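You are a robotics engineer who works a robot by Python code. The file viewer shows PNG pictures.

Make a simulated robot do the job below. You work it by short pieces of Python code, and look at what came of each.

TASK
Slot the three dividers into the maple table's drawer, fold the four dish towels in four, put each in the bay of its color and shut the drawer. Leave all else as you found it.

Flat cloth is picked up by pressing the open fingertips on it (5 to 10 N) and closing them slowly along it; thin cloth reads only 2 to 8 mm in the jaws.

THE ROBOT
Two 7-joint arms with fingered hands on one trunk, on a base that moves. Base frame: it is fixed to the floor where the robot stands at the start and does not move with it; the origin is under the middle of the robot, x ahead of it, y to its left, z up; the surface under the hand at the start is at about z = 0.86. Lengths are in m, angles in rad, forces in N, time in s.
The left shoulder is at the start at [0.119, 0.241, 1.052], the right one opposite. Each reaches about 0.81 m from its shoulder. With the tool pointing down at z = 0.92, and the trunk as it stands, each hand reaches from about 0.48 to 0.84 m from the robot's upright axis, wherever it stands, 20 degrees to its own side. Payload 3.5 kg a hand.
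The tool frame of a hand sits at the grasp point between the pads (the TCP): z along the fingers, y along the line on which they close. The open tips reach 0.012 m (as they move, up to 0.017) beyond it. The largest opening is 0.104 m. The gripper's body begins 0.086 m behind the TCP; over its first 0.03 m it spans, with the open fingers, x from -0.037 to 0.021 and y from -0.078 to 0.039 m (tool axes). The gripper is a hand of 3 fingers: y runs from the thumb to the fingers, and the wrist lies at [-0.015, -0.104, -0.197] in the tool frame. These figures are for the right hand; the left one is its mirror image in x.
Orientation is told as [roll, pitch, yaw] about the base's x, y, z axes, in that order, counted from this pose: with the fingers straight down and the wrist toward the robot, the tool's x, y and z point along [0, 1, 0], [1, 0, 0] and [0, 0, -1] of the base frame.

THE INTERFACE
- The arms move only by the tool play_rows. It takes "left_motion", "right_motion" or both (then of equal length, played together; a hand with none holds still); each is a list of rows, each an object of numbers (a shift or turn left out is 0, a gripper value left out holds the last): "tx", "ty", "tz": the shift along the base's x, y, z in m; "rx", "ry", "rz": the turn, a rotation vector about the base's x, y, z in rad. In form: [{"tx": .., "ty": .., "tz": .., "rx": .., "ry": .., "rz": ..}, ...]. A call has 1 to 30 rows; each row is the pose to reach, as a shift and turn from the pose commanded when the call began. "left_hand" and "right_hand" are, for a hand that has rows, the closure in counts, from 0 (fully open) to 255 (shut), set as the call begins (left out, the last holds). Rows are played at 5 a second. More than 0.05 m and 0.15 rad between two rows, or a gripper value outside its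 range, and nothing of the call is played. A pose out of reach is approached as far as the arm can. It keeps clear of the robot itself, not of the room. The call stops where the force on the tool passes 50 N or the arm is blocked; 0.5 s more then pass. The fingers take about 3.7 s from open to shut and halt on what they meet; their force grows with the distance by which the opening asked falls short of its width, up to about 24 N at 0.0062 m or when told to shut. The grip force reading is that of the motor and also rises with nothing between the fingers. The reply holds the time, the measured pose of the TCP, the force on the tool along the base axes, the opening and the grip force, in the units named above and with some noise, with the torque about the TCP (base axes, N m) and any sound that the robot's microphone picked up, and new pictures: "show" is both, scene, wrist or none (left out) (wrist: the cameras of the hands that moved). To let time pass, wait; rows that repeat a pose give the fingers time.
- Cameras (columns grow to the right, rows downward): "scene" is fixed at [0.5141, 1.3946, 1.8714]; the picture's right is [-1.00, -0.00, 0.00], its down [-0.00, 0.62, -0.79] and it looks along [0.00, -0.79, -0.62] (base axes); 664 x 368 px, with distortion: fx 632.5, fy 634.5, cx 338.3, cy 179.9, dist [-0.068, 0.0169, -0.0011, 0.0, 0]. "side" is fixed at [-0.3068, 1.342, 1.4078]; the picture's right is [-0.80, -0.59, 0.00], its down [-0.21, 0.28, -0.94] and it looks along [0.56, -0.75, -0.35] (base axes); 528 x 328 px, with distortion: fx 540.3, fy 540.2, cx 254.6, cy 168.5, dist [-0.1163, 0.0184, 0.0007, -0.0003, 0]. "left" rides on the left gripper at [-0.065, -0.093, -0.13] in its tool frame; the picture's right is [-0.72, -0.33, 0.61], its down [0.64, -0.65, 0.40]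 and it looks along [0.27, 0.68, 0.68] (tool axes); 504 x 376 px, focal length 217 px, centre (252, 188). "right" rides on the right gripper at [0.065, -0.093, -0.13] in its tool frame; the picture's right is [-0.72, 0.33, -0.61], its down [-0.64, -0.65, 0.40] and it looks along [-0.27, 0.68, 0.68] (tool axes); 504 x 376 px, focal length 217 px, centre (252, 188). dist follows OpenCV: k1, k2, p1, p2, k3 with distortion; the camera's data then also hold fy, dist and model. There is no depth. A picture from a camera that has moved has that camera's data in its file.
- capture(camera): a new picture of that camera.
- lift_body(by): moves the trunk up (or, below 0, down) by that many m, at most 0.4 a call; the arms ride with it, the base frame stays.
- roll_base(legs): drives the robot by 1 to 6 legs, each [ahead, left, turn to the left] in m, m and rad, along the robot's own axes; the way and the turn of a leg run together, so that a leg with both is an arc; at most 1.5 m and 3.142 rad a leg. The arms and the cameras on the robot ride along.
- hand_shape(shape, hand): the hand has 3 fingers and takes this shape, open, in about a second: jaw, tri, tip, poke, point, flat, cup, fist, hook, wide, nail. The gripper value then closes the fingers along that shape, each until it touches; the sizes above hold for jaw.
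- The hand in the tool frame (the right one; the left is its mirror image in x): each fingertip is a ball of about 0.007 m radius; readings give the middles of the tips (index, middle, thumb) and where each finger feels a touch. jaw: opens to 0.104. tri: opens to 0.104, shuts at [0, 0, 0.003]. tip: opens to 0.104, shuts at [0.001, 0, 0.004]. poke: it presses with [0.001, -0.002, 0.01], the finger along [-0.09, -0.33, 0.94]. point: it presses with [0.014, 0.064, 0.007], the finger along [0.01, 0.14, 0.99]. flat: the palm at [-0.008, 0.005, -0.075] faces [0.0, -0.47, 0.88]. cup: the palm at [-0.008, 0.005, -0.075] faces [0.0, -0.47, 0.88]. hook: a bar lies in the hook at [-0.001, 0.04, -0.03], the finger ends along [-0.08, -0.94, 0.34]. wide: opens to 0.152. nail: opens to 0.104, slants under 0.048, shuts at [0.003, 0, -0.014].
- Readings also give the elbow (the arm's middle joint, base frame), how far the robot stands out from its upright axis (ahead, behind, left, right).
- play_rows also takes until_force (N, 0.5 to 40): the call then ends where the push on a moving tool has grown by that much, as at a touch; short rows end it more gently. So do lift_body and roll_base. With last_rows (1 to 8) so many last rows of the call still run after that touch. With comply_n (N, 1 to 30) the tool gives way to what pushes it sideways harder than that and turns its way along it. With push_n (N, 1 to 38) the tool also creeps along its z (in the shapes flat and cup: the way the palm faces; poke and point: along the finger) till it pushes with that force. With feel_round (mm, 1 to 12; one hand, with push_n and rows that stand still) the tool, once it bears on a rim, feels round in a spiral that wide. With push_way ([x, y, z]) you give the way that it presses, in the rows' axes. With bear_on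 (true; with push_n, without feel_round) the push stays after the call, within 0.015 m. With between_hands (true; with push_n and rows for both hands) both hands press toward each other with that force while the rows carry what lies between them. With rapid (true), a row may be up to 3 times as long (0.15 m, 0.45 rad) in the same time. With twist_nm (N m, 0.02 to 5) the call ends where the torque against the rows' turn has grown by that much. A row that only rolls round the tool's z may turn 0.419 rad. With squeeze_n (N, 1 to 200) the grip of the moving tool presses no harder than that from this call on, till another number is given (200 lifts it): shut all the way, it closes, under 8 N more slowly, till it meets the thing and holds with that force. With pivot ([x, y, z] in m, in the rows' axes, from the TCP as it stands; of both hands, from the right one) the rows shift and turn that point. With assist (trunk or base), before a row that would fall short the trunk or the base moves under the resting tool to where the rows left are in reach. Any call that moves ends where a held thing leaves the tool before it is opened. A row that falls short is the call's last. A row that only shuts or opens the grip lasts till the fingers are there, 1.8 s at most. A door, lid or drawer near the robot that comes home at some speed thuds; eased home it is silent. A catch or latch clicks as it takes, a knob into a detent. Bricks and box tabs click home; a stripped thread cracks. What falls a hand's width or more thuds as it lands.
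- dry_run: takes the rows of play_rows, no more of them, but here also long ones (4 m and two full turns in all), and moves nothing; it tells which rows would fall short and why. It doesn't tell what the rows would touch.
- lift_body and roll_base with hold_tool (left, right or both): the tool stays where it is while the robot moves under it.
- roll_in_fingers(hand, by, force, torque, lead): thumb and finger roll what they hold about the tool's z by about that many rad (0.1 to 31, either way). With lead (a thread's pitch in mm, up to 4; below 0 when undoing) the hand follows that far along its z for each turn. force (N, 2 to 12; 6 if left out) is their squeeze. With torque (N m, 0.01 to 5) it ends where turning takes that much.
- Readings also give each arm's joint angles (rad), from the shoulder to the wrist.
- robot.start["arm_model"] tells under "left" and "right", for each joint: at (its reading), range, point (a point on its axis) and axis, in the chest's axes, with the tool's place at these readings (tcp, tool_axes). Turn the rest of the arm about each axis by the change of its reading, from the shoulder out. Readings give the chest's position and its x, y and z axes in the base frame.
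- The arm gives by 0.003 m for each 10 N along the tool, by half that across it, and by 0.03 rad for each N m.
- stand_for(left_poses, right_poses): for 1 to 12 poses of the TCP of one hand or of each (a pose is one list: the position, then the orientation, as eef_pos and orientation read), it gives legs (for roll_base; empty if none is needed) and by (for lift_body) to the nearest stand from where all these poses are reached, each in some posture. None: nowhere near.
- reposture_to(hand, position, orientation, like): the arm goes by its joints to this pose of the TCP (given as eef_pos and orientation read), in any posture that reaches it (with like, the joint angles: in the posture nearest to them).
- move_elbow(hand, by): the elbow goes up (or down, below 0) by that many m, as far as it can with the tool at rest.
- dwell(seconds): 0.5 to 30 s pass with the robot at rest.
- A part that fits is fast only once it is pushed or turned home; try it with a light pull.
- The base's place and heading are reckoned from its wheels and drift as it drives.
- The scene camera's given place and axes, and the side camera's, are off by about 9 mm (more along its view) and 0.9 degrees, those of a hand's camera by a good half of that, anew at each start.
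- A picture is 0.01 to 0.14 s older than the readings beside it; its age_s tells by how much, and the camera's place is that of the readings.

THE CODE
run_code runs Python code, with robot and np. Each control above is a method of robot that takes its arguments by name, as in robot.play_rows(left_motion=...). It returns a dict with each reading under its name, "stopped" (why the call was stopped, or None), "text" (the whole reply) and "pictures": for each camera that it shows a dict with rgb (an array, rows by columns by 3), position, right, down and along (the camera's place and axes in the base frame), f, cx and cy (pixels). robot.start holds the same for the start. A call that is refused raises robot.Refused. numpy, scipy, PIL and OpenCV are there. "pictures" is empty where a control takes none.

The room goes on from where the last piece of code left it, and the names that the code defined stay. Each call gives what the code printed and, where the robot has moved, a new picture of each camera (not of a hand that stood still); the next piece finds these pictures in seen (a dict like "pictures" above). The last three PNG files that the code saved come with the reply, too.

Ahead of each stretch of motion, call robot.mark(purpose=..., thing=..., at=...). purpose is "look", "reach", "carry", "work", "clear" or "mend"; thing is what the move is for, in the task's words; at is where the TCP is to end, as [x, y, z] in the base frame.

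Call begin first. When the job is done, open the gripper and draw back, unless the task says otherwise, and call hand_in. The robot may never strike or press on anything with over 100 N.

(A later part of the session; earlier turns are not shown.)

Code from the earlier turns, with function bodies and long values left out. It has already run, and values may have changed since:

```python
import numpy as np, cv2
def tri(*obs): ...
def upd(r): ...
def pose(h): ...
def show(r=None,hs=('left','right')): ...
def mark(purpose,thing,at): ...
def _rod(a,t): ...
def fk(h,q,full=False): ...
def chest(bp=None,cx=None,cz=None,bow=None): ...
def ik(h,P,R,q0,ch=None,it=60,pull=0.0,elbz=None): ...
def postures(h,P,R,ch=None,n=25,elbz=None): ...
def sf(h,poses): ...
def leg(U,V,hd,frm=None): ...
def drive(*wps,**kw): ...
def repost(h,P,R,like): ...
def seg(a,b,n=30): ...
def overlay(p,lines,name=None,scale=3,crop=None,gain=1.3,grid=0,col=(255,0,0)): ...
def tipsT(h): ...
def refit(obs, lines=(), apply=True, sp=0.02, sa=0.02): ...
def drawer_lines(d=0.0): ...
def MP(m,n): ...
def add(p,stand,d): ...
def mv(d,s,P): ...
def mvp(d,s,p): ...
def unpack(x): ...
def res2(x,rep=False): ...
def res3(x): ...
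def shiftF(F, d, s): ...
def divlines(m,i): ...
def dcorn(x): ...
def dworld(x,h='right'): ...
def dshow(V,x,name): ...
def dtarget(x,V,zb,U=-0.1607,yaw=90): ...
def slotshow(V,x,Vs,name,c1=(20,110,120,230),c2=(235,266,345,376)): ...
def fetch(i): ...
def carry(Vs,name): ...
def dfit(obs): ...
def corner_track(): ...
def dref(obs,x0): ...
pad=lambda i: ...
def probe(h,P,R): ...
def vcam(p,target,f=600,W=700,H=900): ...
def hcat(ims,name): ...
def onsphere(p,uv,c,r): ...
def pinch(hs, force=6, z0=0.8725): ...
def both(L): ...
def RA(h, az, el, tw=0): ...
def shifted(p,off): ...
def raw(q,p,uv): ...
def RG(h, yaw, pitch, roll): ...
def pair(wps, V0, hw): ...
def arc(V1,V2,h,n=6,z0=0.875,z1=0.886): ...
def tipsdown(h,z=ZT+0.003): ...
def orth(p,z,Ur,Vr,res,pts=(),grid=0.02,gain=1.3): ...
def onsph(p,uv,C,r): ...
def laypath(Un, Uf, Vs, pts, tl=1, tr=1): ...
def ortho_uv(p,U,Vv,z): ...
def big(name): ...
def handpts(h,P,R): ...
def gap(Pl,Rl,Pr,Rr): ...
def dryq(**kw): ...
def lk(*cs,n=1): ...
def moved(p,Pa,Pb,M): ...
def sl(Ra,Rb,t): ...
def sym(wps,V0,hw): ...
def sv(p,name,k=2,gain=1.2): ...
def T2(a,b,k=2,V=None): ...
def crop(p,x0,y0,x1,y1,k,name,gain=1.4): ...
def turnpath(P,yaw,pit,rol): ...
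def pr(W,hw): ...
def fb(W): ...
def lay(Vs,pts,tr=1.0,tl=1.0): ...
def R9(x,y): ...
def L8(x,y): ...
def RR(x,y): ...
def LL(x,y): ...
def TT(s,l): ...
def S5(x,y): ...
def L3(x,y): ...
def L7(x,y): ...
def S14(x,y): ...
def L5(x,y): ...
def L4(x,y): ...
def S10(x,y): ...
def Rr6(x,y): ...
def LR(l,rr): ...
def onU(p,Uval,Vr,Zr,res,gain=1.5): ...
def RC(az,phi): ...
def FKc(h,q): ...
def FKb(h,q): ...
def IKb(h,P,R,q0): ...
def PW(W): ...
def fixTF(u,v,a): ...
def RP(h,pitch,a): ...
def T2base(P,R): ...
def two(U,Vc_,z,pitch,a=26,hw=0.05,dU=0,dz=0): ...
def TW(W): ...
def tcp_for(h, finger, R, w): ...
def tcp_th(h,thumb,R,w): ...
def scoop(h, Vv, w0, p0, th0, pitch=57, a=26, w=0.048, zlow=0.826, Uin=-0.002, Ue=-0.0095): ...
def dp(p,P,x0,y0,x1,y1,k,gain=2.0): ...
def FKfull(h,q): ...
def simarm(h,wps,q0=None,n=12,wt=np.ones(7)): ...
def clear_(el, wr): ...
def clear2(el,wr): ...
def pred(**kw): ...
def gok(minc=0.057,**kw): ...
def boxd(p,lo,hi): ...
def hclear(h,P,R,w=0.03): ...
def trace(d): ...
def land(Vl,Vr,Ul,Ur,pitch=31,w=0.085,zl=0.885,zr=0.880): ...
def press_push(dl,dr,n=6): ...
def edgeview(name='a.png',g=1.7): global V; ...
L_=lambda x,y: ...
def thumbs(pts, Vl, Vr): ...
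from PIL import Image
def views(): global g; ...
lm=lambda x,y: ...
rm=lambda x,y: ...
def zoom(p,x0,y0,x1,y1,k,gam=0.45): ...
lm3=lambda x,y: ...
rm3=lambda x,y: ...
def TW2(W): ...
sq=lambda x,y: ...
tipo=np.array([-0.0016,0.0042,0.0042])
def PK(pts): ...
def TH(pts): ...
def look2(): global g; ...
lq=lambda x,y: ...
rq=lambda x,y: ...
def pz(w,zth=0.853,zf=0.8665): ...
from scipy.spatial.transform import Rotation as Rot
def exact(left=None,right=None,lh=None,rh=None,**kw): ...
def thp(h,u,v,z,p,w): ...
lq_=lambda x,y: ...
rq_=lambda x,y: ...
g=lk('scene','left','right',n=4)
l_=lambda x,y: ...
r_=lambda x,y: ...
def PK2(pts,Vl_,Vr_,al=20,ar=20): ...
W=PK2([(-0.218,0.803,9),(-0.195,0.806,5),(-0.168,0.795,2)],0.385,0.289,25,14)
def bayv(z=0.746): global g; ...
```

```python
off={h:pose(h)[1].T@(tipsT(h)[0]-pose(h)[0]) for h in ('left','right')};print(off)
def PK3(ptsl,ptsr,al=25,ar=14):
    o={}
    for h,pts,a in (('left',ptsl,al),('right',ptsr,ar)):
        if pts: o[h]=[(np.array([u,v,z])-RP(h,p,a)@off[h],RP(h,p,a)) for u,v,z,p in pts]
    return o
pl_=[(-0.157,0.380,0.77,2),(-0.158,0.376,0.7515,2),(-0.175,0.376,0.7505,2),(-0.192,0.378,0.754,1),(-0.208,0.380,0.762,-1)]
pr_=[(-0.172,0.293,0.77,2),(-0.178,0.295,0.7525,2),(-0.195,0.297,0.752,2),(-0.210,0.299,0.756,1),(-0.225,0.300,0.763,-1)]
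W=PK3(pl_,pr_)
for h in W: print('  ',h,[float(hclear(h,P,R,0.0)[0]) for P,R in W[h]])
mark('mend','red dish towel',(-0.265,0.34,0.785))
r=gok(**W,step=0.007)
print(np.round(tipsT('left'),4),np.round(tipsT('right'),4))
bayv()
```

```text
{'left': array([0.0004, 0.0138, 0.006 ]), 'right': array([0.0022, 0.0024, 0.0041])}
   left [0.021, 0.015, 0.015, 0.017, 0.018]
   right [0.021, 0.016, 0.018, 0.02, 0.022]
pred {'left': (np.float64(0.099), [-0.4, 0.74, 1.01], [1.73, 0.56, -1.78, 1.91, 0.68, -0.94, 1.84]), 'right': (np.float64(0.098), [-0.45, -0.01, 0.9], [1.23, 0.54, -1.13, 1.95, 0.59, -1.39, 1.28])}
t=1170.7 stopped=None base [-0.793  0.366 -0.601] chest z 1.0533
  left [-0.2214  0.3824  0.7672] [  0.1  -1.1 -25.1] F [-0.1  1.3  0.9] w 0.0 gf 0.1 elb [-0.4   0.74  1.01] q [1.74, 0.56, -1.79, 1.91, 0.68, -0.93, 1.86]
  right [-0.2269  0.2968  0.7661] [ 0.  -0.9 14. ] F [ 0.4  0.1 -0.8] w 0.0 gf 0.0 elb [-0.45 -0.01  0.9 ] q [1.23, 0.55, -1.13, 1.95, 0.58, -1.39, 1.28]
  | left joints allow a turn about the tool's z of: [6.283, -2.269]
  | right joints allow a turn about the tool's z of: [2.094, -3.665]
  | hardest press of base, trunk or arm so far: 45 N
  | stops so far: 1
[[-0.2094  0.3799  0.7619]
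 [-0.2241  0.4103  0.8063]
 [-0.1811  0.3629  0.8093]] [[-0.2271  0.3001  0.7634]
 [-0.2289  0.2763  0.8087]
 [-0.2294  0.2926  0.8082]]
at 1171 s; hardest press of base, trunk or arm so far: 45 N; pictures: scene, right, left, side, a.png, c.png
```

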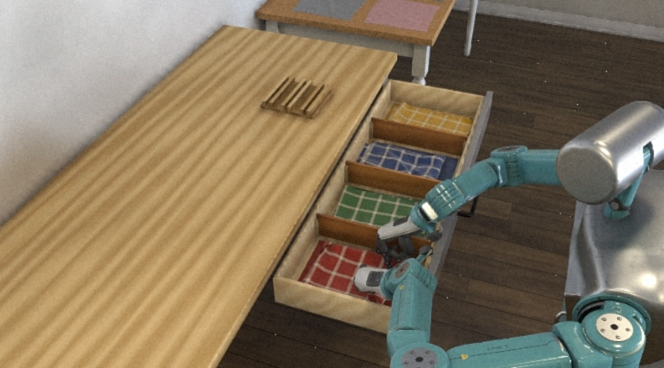

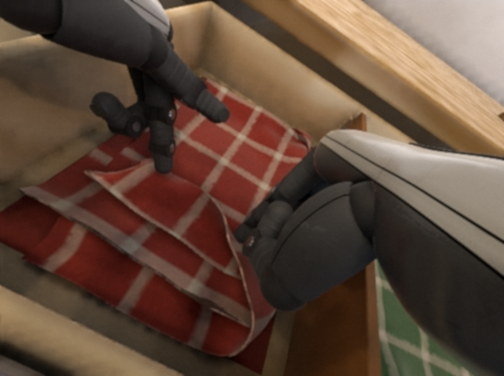

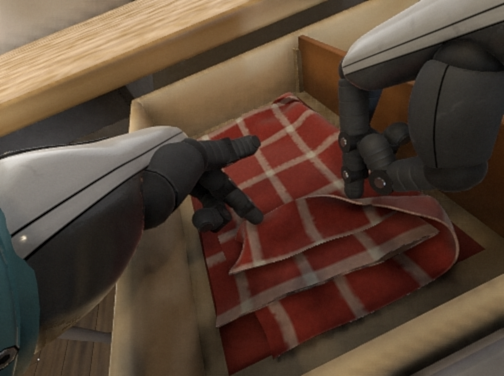

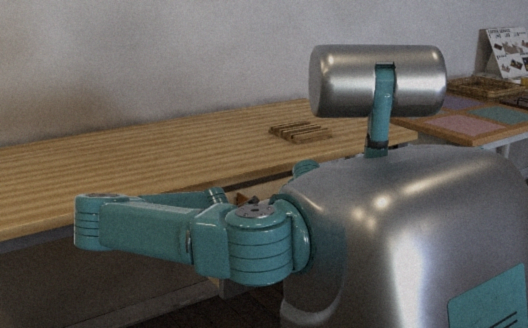

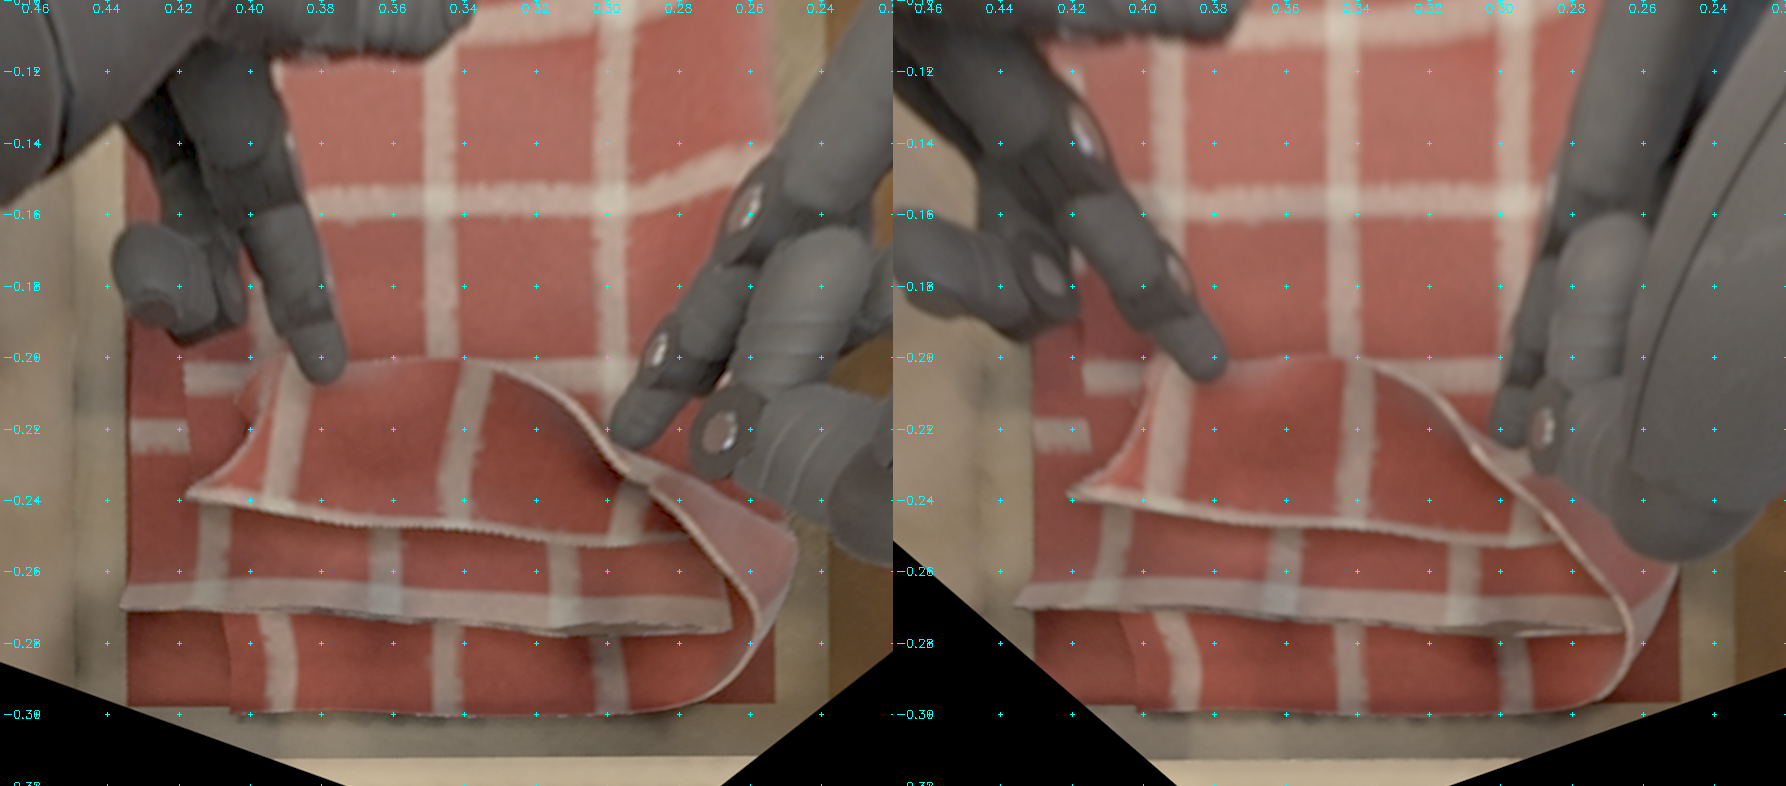

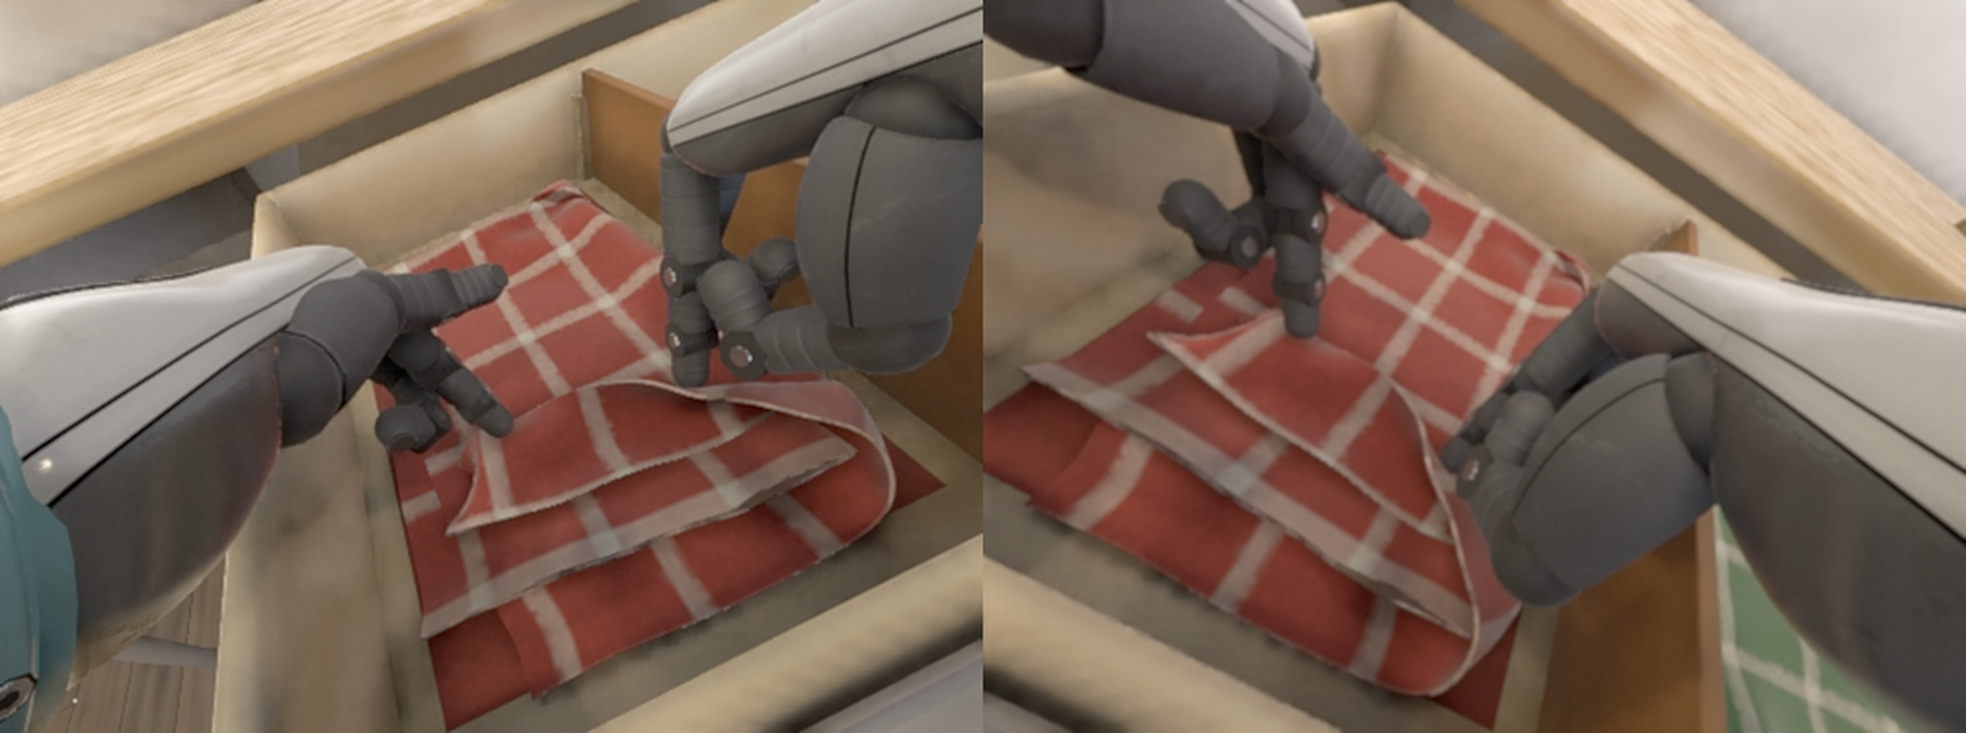

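```python
pl_=[(-0.197,0.379,0.762,-1),(-0.186,0.378,0.756,-1),(-0.187,0.378,0.7500,-1),(-0.200,0.378,0.7495,-2),(-0.210,0.378,0.7500,-3),(-0.220,0.378,0.7505,-4),(-0.230,0.378,0.7515,-6),(-0.240,0.378,0.753,-8),(-0.248,0.378,0.756,-9),(-0.255,0.378,0.761,-10),(-0.258,0.378,0.768,-10)]
pr_=[(-0.227,0.300,0.762,-1),(-0.227,0.301,0.760,-1),(-0.228,0.302,0.758,-2),(-0.230,0.303,0.757,-3),(-0.235,0.304,0.757,-4),(-0.241,0.305,0.758,-5),(-0.247,0.306,0.760,-7),(-0.253,0.306,0.762,-8),(-0.259,0.306,0.765,-9),(-0.264,0.306,0.769,-10),(-0.267,0.306,0.775,-10)]
W=PK3(pl_,pr_)
for h in W: print('  ',h,[float(hclear(h,P,R,0.0)[0]) for P,R in W[h]])
print(pred(**W))
def dbl(W):
    o={}
    for h,L_w in W.items():
        prev=pose(h);o[h]=[]
        for P,R in L_w:
            o[h]+=[((prev[0]+P)/2,Rot.from_rotvec(Rot.from_matrix(R@prev[1].T).as_rotvec()/2).as_matrix()@prev[1]),(P,R)];prev=(P,R)
    return o
r=exact(**dbl(W))
print(np.round(tipsT('left'),4),np.round(tipsT('right'),4))
bayv()
```

```text
left [0.019, 0.019, 0.014, 0.014, 0.014, 0.015, 0.009, 0.005, 0.003, -0.0, -0.0]
   right [0.02, 0.019, 0.018, 0.018, 0.015, 0.012, 0.012, 0.01, 0.006, 0.004, 0.005]
{'left': (np.float64(0.105), [-0.4, 0.74, 1.02], [1.79, 0.58, -1.78, 2.01, 0.88, -1.0, 1.85]), 'right': (np.float64(0.109), [-0.44, -0.01, 0.9], [1.26, 0.53, -1.1, 2.01, 0.76, -1.55, 1.32])}
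t=1175.6 stopped=None base [-0.793  0.366 -0.601] chest z 1.0531
  left [-0.2705  0.3803  0.7762] [  0.3  -9.8 -25. ] F [-0.4  1.7  0.9] w 0.0 gf 0.0 elb [-0.4   0.74  1.02] q [1.79, 0.58, -1.78, 2.02, 0.87, -1.0, 1.87]
  right [-0.2688  0.3023  0.7789] [ -0.2 -10.   13.7] F [ 0.7 -0.4 -0.5] w 0.0 gf 0.1 elb [-0.44 -0.01  0.9 ] q [1.25, 0.52, -1.09, 2.01, 0.75, -1.56, 1.32]
  | left joints allow a turn about the tool's z of: [6.283, -2.443]
  | right joints allow a turn about the tool's z of: [2.443, -3.665]
  | hardest press of base, trunk or arm so far: 45 N
  | stops so far: 1
[[-0.2584  0.3779  0.7687]
 [-0.2674  0.4082  0.8153]
 [-0.2243  0.3609  0.8117]] [[-0.2694  0.3056  0.7763]
 [-0.2641  0.282   0.8214]
 [-0.2646  0.2983  0.8209]]
at 1176 s; hardest press of base, trunk or arm so far: 45 N; pictures: scene, right, left, side, a.png, c.png
```

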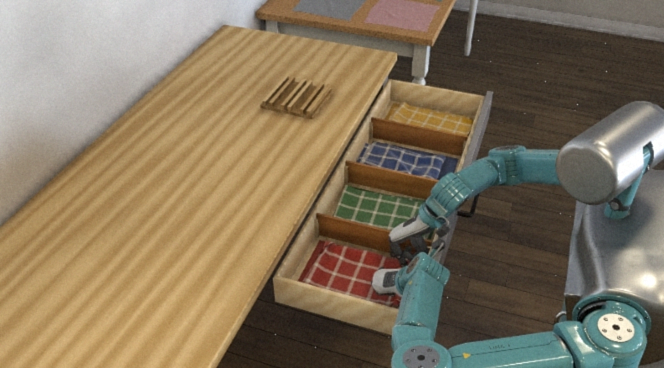

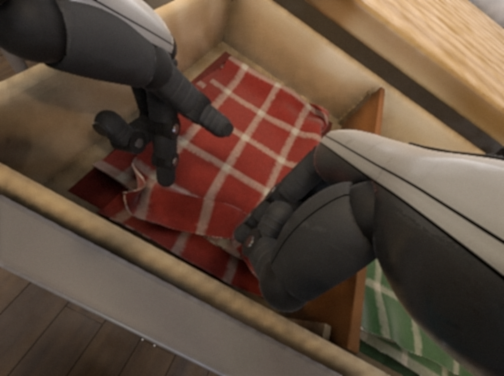

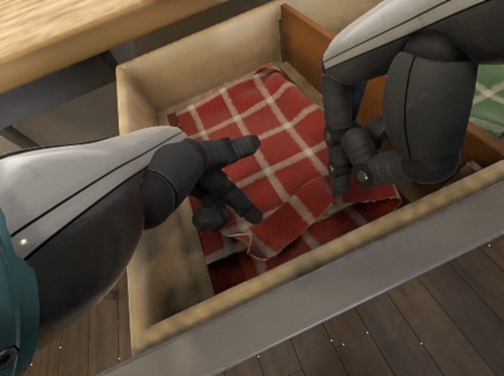

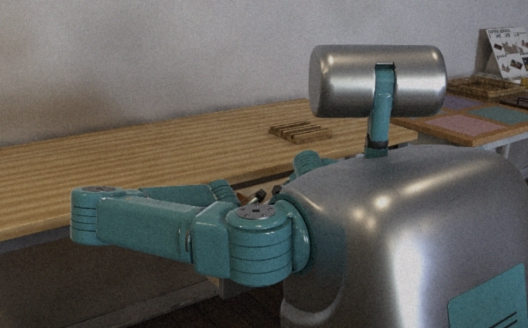

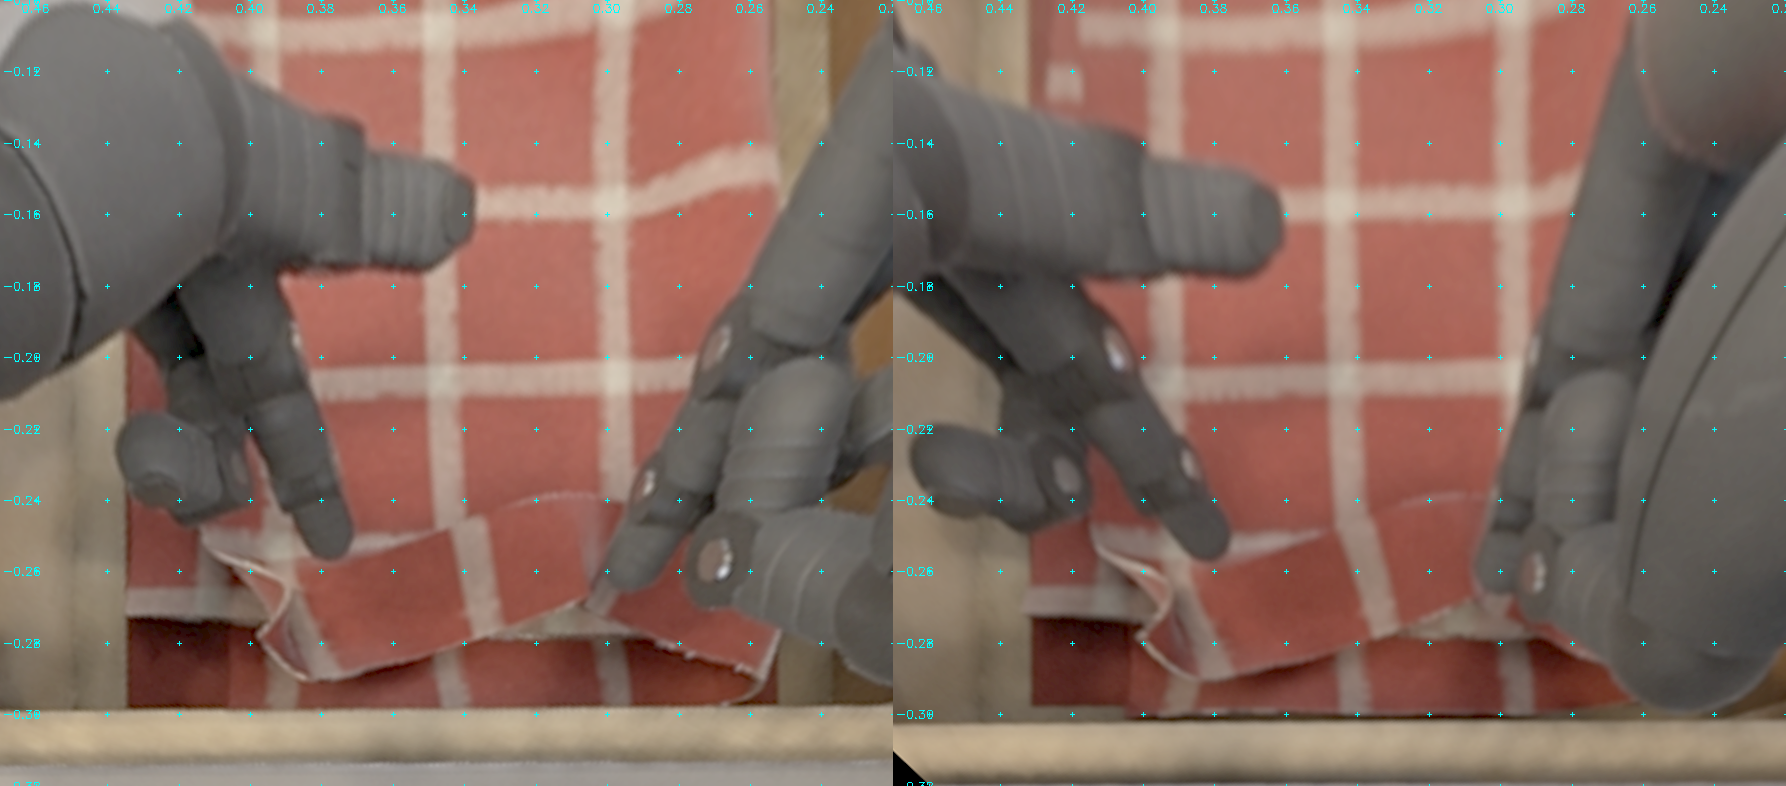

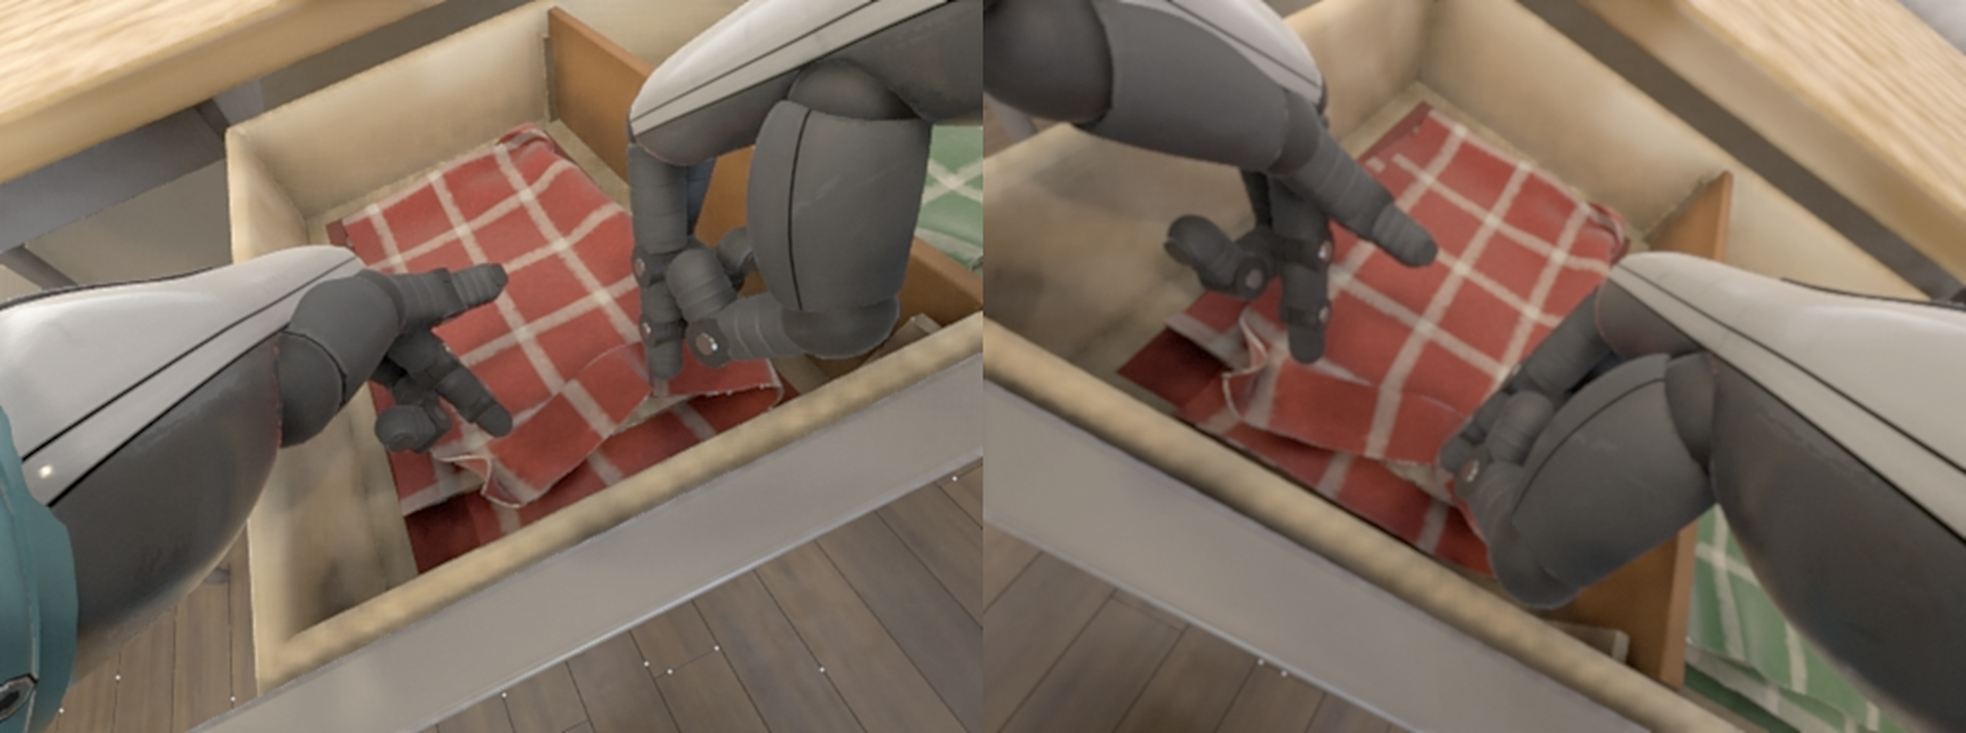

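```python
g=lk('left','right',n=6)
hcat([crop(g['left'],200,160,410,280,4.6,None,2.0),crop(g['right'],80,150,290,270,4.6,None,2.0)],'b.png')
hcat([crop(g['left'],210,205,300,275,10.5,None,2.0),crop(g['right'],100,150,190,230,10.5,None,2.0)],'a.png')
```

```text
at 1176 s; hardest press of base, trunk or arm so far: 45 N; pictures: b.png, a.png
```

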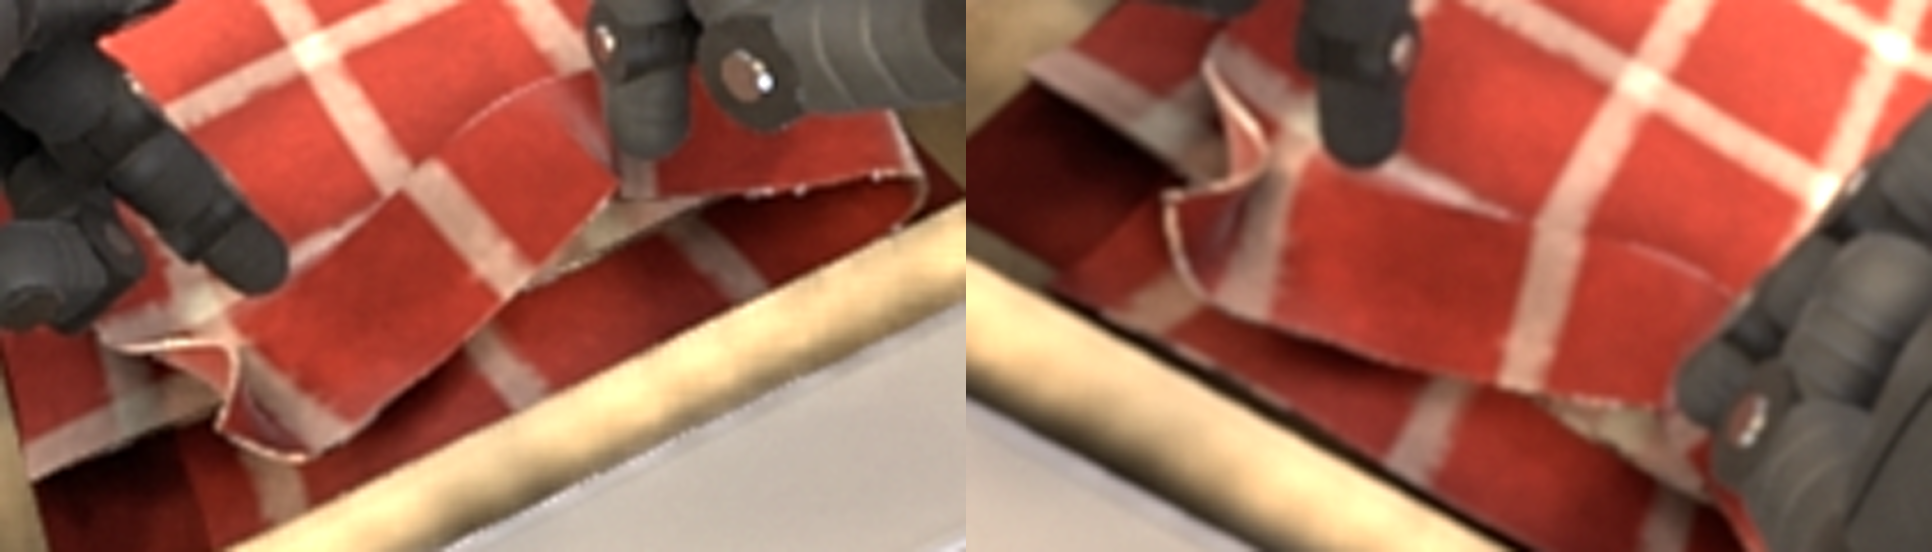

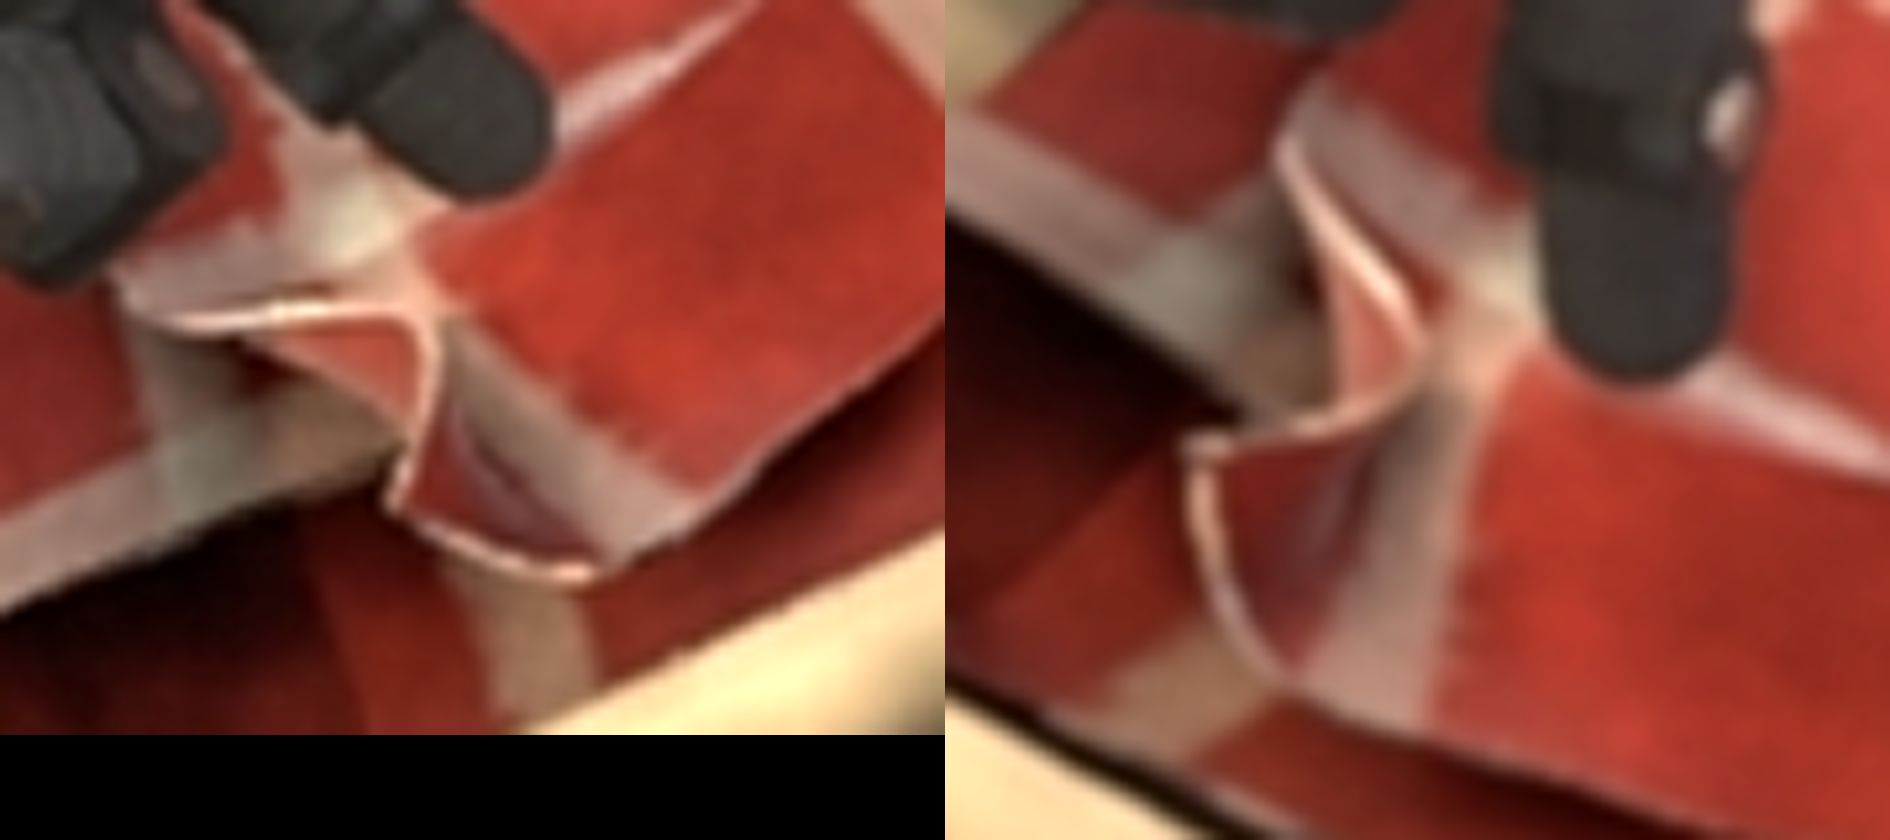

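```python
Lc,Rc_=g['left'],g['right']
la=lambda x,y:(210+x/10.5-0.5,205+y/10.5-0.5);ra=lambda x,y:(100+(x-945)/10.5-0.5,150+y/10.5-0.5)
lb=lambda x,y:(200+x/4.6-0.5,160+y/4.6-0.5);rb=lambda x,y:(80+(x-966)/4.6-0.5,150+y/4.6-0.5)
for nm,a,b in [('top corner',la(392,505),ra(1188,440)),('pleat top',la(425,325),ra(1420,350)),('edge at stripe',la(125,290),ra(1290,120)),('hem left stripe',la(640,545),ra(1360,705)),('hem mid stripe',lb(515,285),rb(1528,385)),('ridge mid stripe',lb(420,170),rb(1562,230)),('inner corner',lb(35,480),rb(1030,72)),('cross',lb(315,48),rb(1638,80))]:
    print(nm,tri((Lc,a),(Rc_,b)))
```

```text
top corner (array([-0.2828,  0.396 ,  0.7613]), [0.3, 0.3])
pleat top (array([-0.269 ,  0.3887,  0.7597]), [1.3, 1.4])
edge at stripe (array([-0.2524,  0.4122,  0.75  ]), [0.7, 0.8])
hem left stripe (array([-0.2884,  0.3801,  0.7427]), [0.2, 0.3])
hem mid stripe (array([-0.2715,  0.3306,  0.731 ]), [0.2, 0.2])
ridge mid stripe (array([-0.2499,  0.3405,  0.7545]), [0.1, 0.1])
inner corner (array([-0.2703,  0.4353,  0.7415]), [0.2, 0.3])
cross (array([-0.2038,  0.3449,  0.7431]), [0.0, 0.0])
at 1176 s; hardest press of base, trunk or arm so far: 45 N; pictures: none, as the robot has not moved
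```

```python
off={h:pose(h)[1].T@(tipsT(h)[0]-pose(h)[0]) for h in ('left','right')}
def PK4(h,pts): return [(np.array([u,v,z])-RP(h,p,a)@off[h],RP(h,p,a)) for u,v,z,p,a in pts]
Wl=PK4('left',[(-0.260,0.376,0.764,-12,24),(-0.263,0.376,0.759,-15,21),(-0.265,0.381,0.755,-17,18),(-0.266,0.392,0.754,-17,14),(-0.266,0.403,0.754,-17,11),(-0.265,0.413,0.754,-17,8),(-0.263,0.417,0.762,-16,8),(-0.260,0.417,0.780,-13,9),(-0.255,0.415,0.805,-9,11),(-0.25,0.412,0.83,-5,13)])
Wr=PK4('right',[(-0.268,0.302,0.785,-10,14),(-0.266,0.296,0.80,-9,15),(-0.263,0.289,0.818,-8,17),(-0.26,0.282,0.835,-6,19),(-0.256,0.277,0.85,-4,20),(-0.253,0.273,0.862,-2,21),(-0.25,0.27,0.872,0,22),(-0.248,0.268,0.879,1,22),(-0.247,0.267,0.883,2,22),(-0.246,0.266,0.885,2,22)])
W=dict(left=Wl,right=Wr)
for h in W: print('  ',h,[tuple(map(float,hclear(h,P,R,0.0))) for P,R in W[h]])
print(pred(**W),dryq(**W))
```

```text
left [(-0.001, 2.0, 1.0), (-0.002, 2.0, 1.0), (-0.003, 2.0, 1.0), (-0.004, 2.0, 1.0), (-0.003, 2.0, 1.0), (-0.002, 2.0, 1.0), (0.0, 8.0, 7.0), (0.008, 7.0, 7.0), (0.017, 7.0, 7.0), (0.038, 7.0, 7.0)]
   right [(0.013, 2.0, 0.0), (0.02, 1.0, 1.0), (0.031, 1.0, 1.0), (0.039, 7.0, 4.0), (0.05, 7.0, 4.0), (0.057, 0.0, 4.0), (0.064, 0.0, 4.0), (0.069, 0.0, 4.0), (0.072, 0.0, 4.0), (0.073, 0.0, 4.0)]
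{'left': (np.float64(0.138), [-0.4, 0.74, 1.08], [2.01, 0.58, -1.79, 2.08, 1.03, -1.2, 1.74]), 'right': (np.float64(0.123), [-0.46, -0.06, 0.94], [1.32, 0.7, -0.88, 2.18, 0.85, -1.48, 1.29])} every row is in reach
at 1176 s; hardest press of base, trunk or arm so far: 45 N; pictures: scene, side
```

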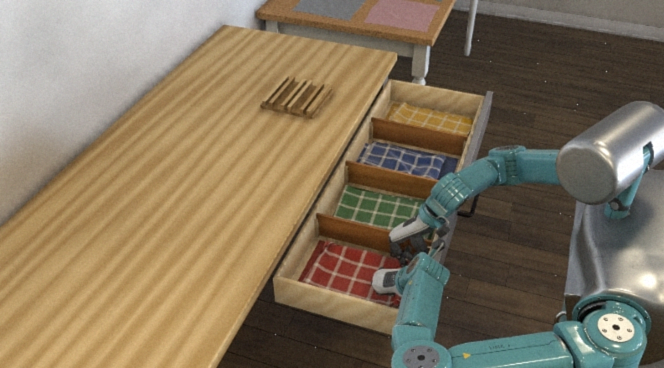

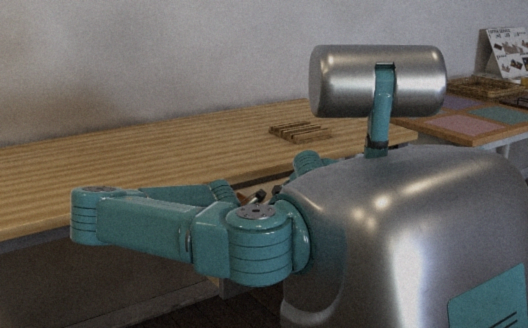

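```python
Wl=PK4('left',[(-0.260,0.376,0.764,-12,24),(-0.263,0.376,0.759,-15,21),(-0.265,0.381,0.755,-17,18),(-0.2655,0.391,0.754,-17,14),(-0.2655,0.401,0.754,-17,11),(-0.265,0.410,0.754,-17,8),(-0.263,0.413,0.762,-16,8),(-0.259,0.413,0.783,-13,9),(-0.252,0.411,0.815,-8,12),(-0.245,0.408,0.85,-2,16)])
W=dict(left=Wl,right=Wr)
mark('mend','red dish towel',Wl[-1][0])
r=exact(**dbl(W))
bayv()
```

```text
t=1180.2 stopped=None base [-0.793  0.366 -0.601] chest z 1.0531
  left [-0.2582  0.4094  0.856 ] [ -0.3  -2.4 -15.8] F [-0.8  1.6  1. ] w 0.0 gf 0.0 elb [-0.41  0.75  1.09] q [2.02, 0.6, -1.76, 2.1, 1.01, -1.18, 1.76]
  right [-0.246   0.2629  0.8873] [ 0.4  2.  22.1] F [-0.6  0.4 -1.6] w 0.0 gf 0.1 elb [-0.46 -0.06  0.94] q [1.32, 0.71, -0.88, 2.17, 0.86, -1.48, 1.28]
  | left joints allow a turn about the tool's z of: [0.873, -2.443]
  | right joints allow a turn about the tool's z of: [1.92, -3.84]
  | hardest press of base, trunk or arm so far: 45 N
  | stops so far: 1
at 1180 s; hardest press of base, trunk or arm so far: 45 N; pictures: scene, right, left, side, a.png, c.png
```

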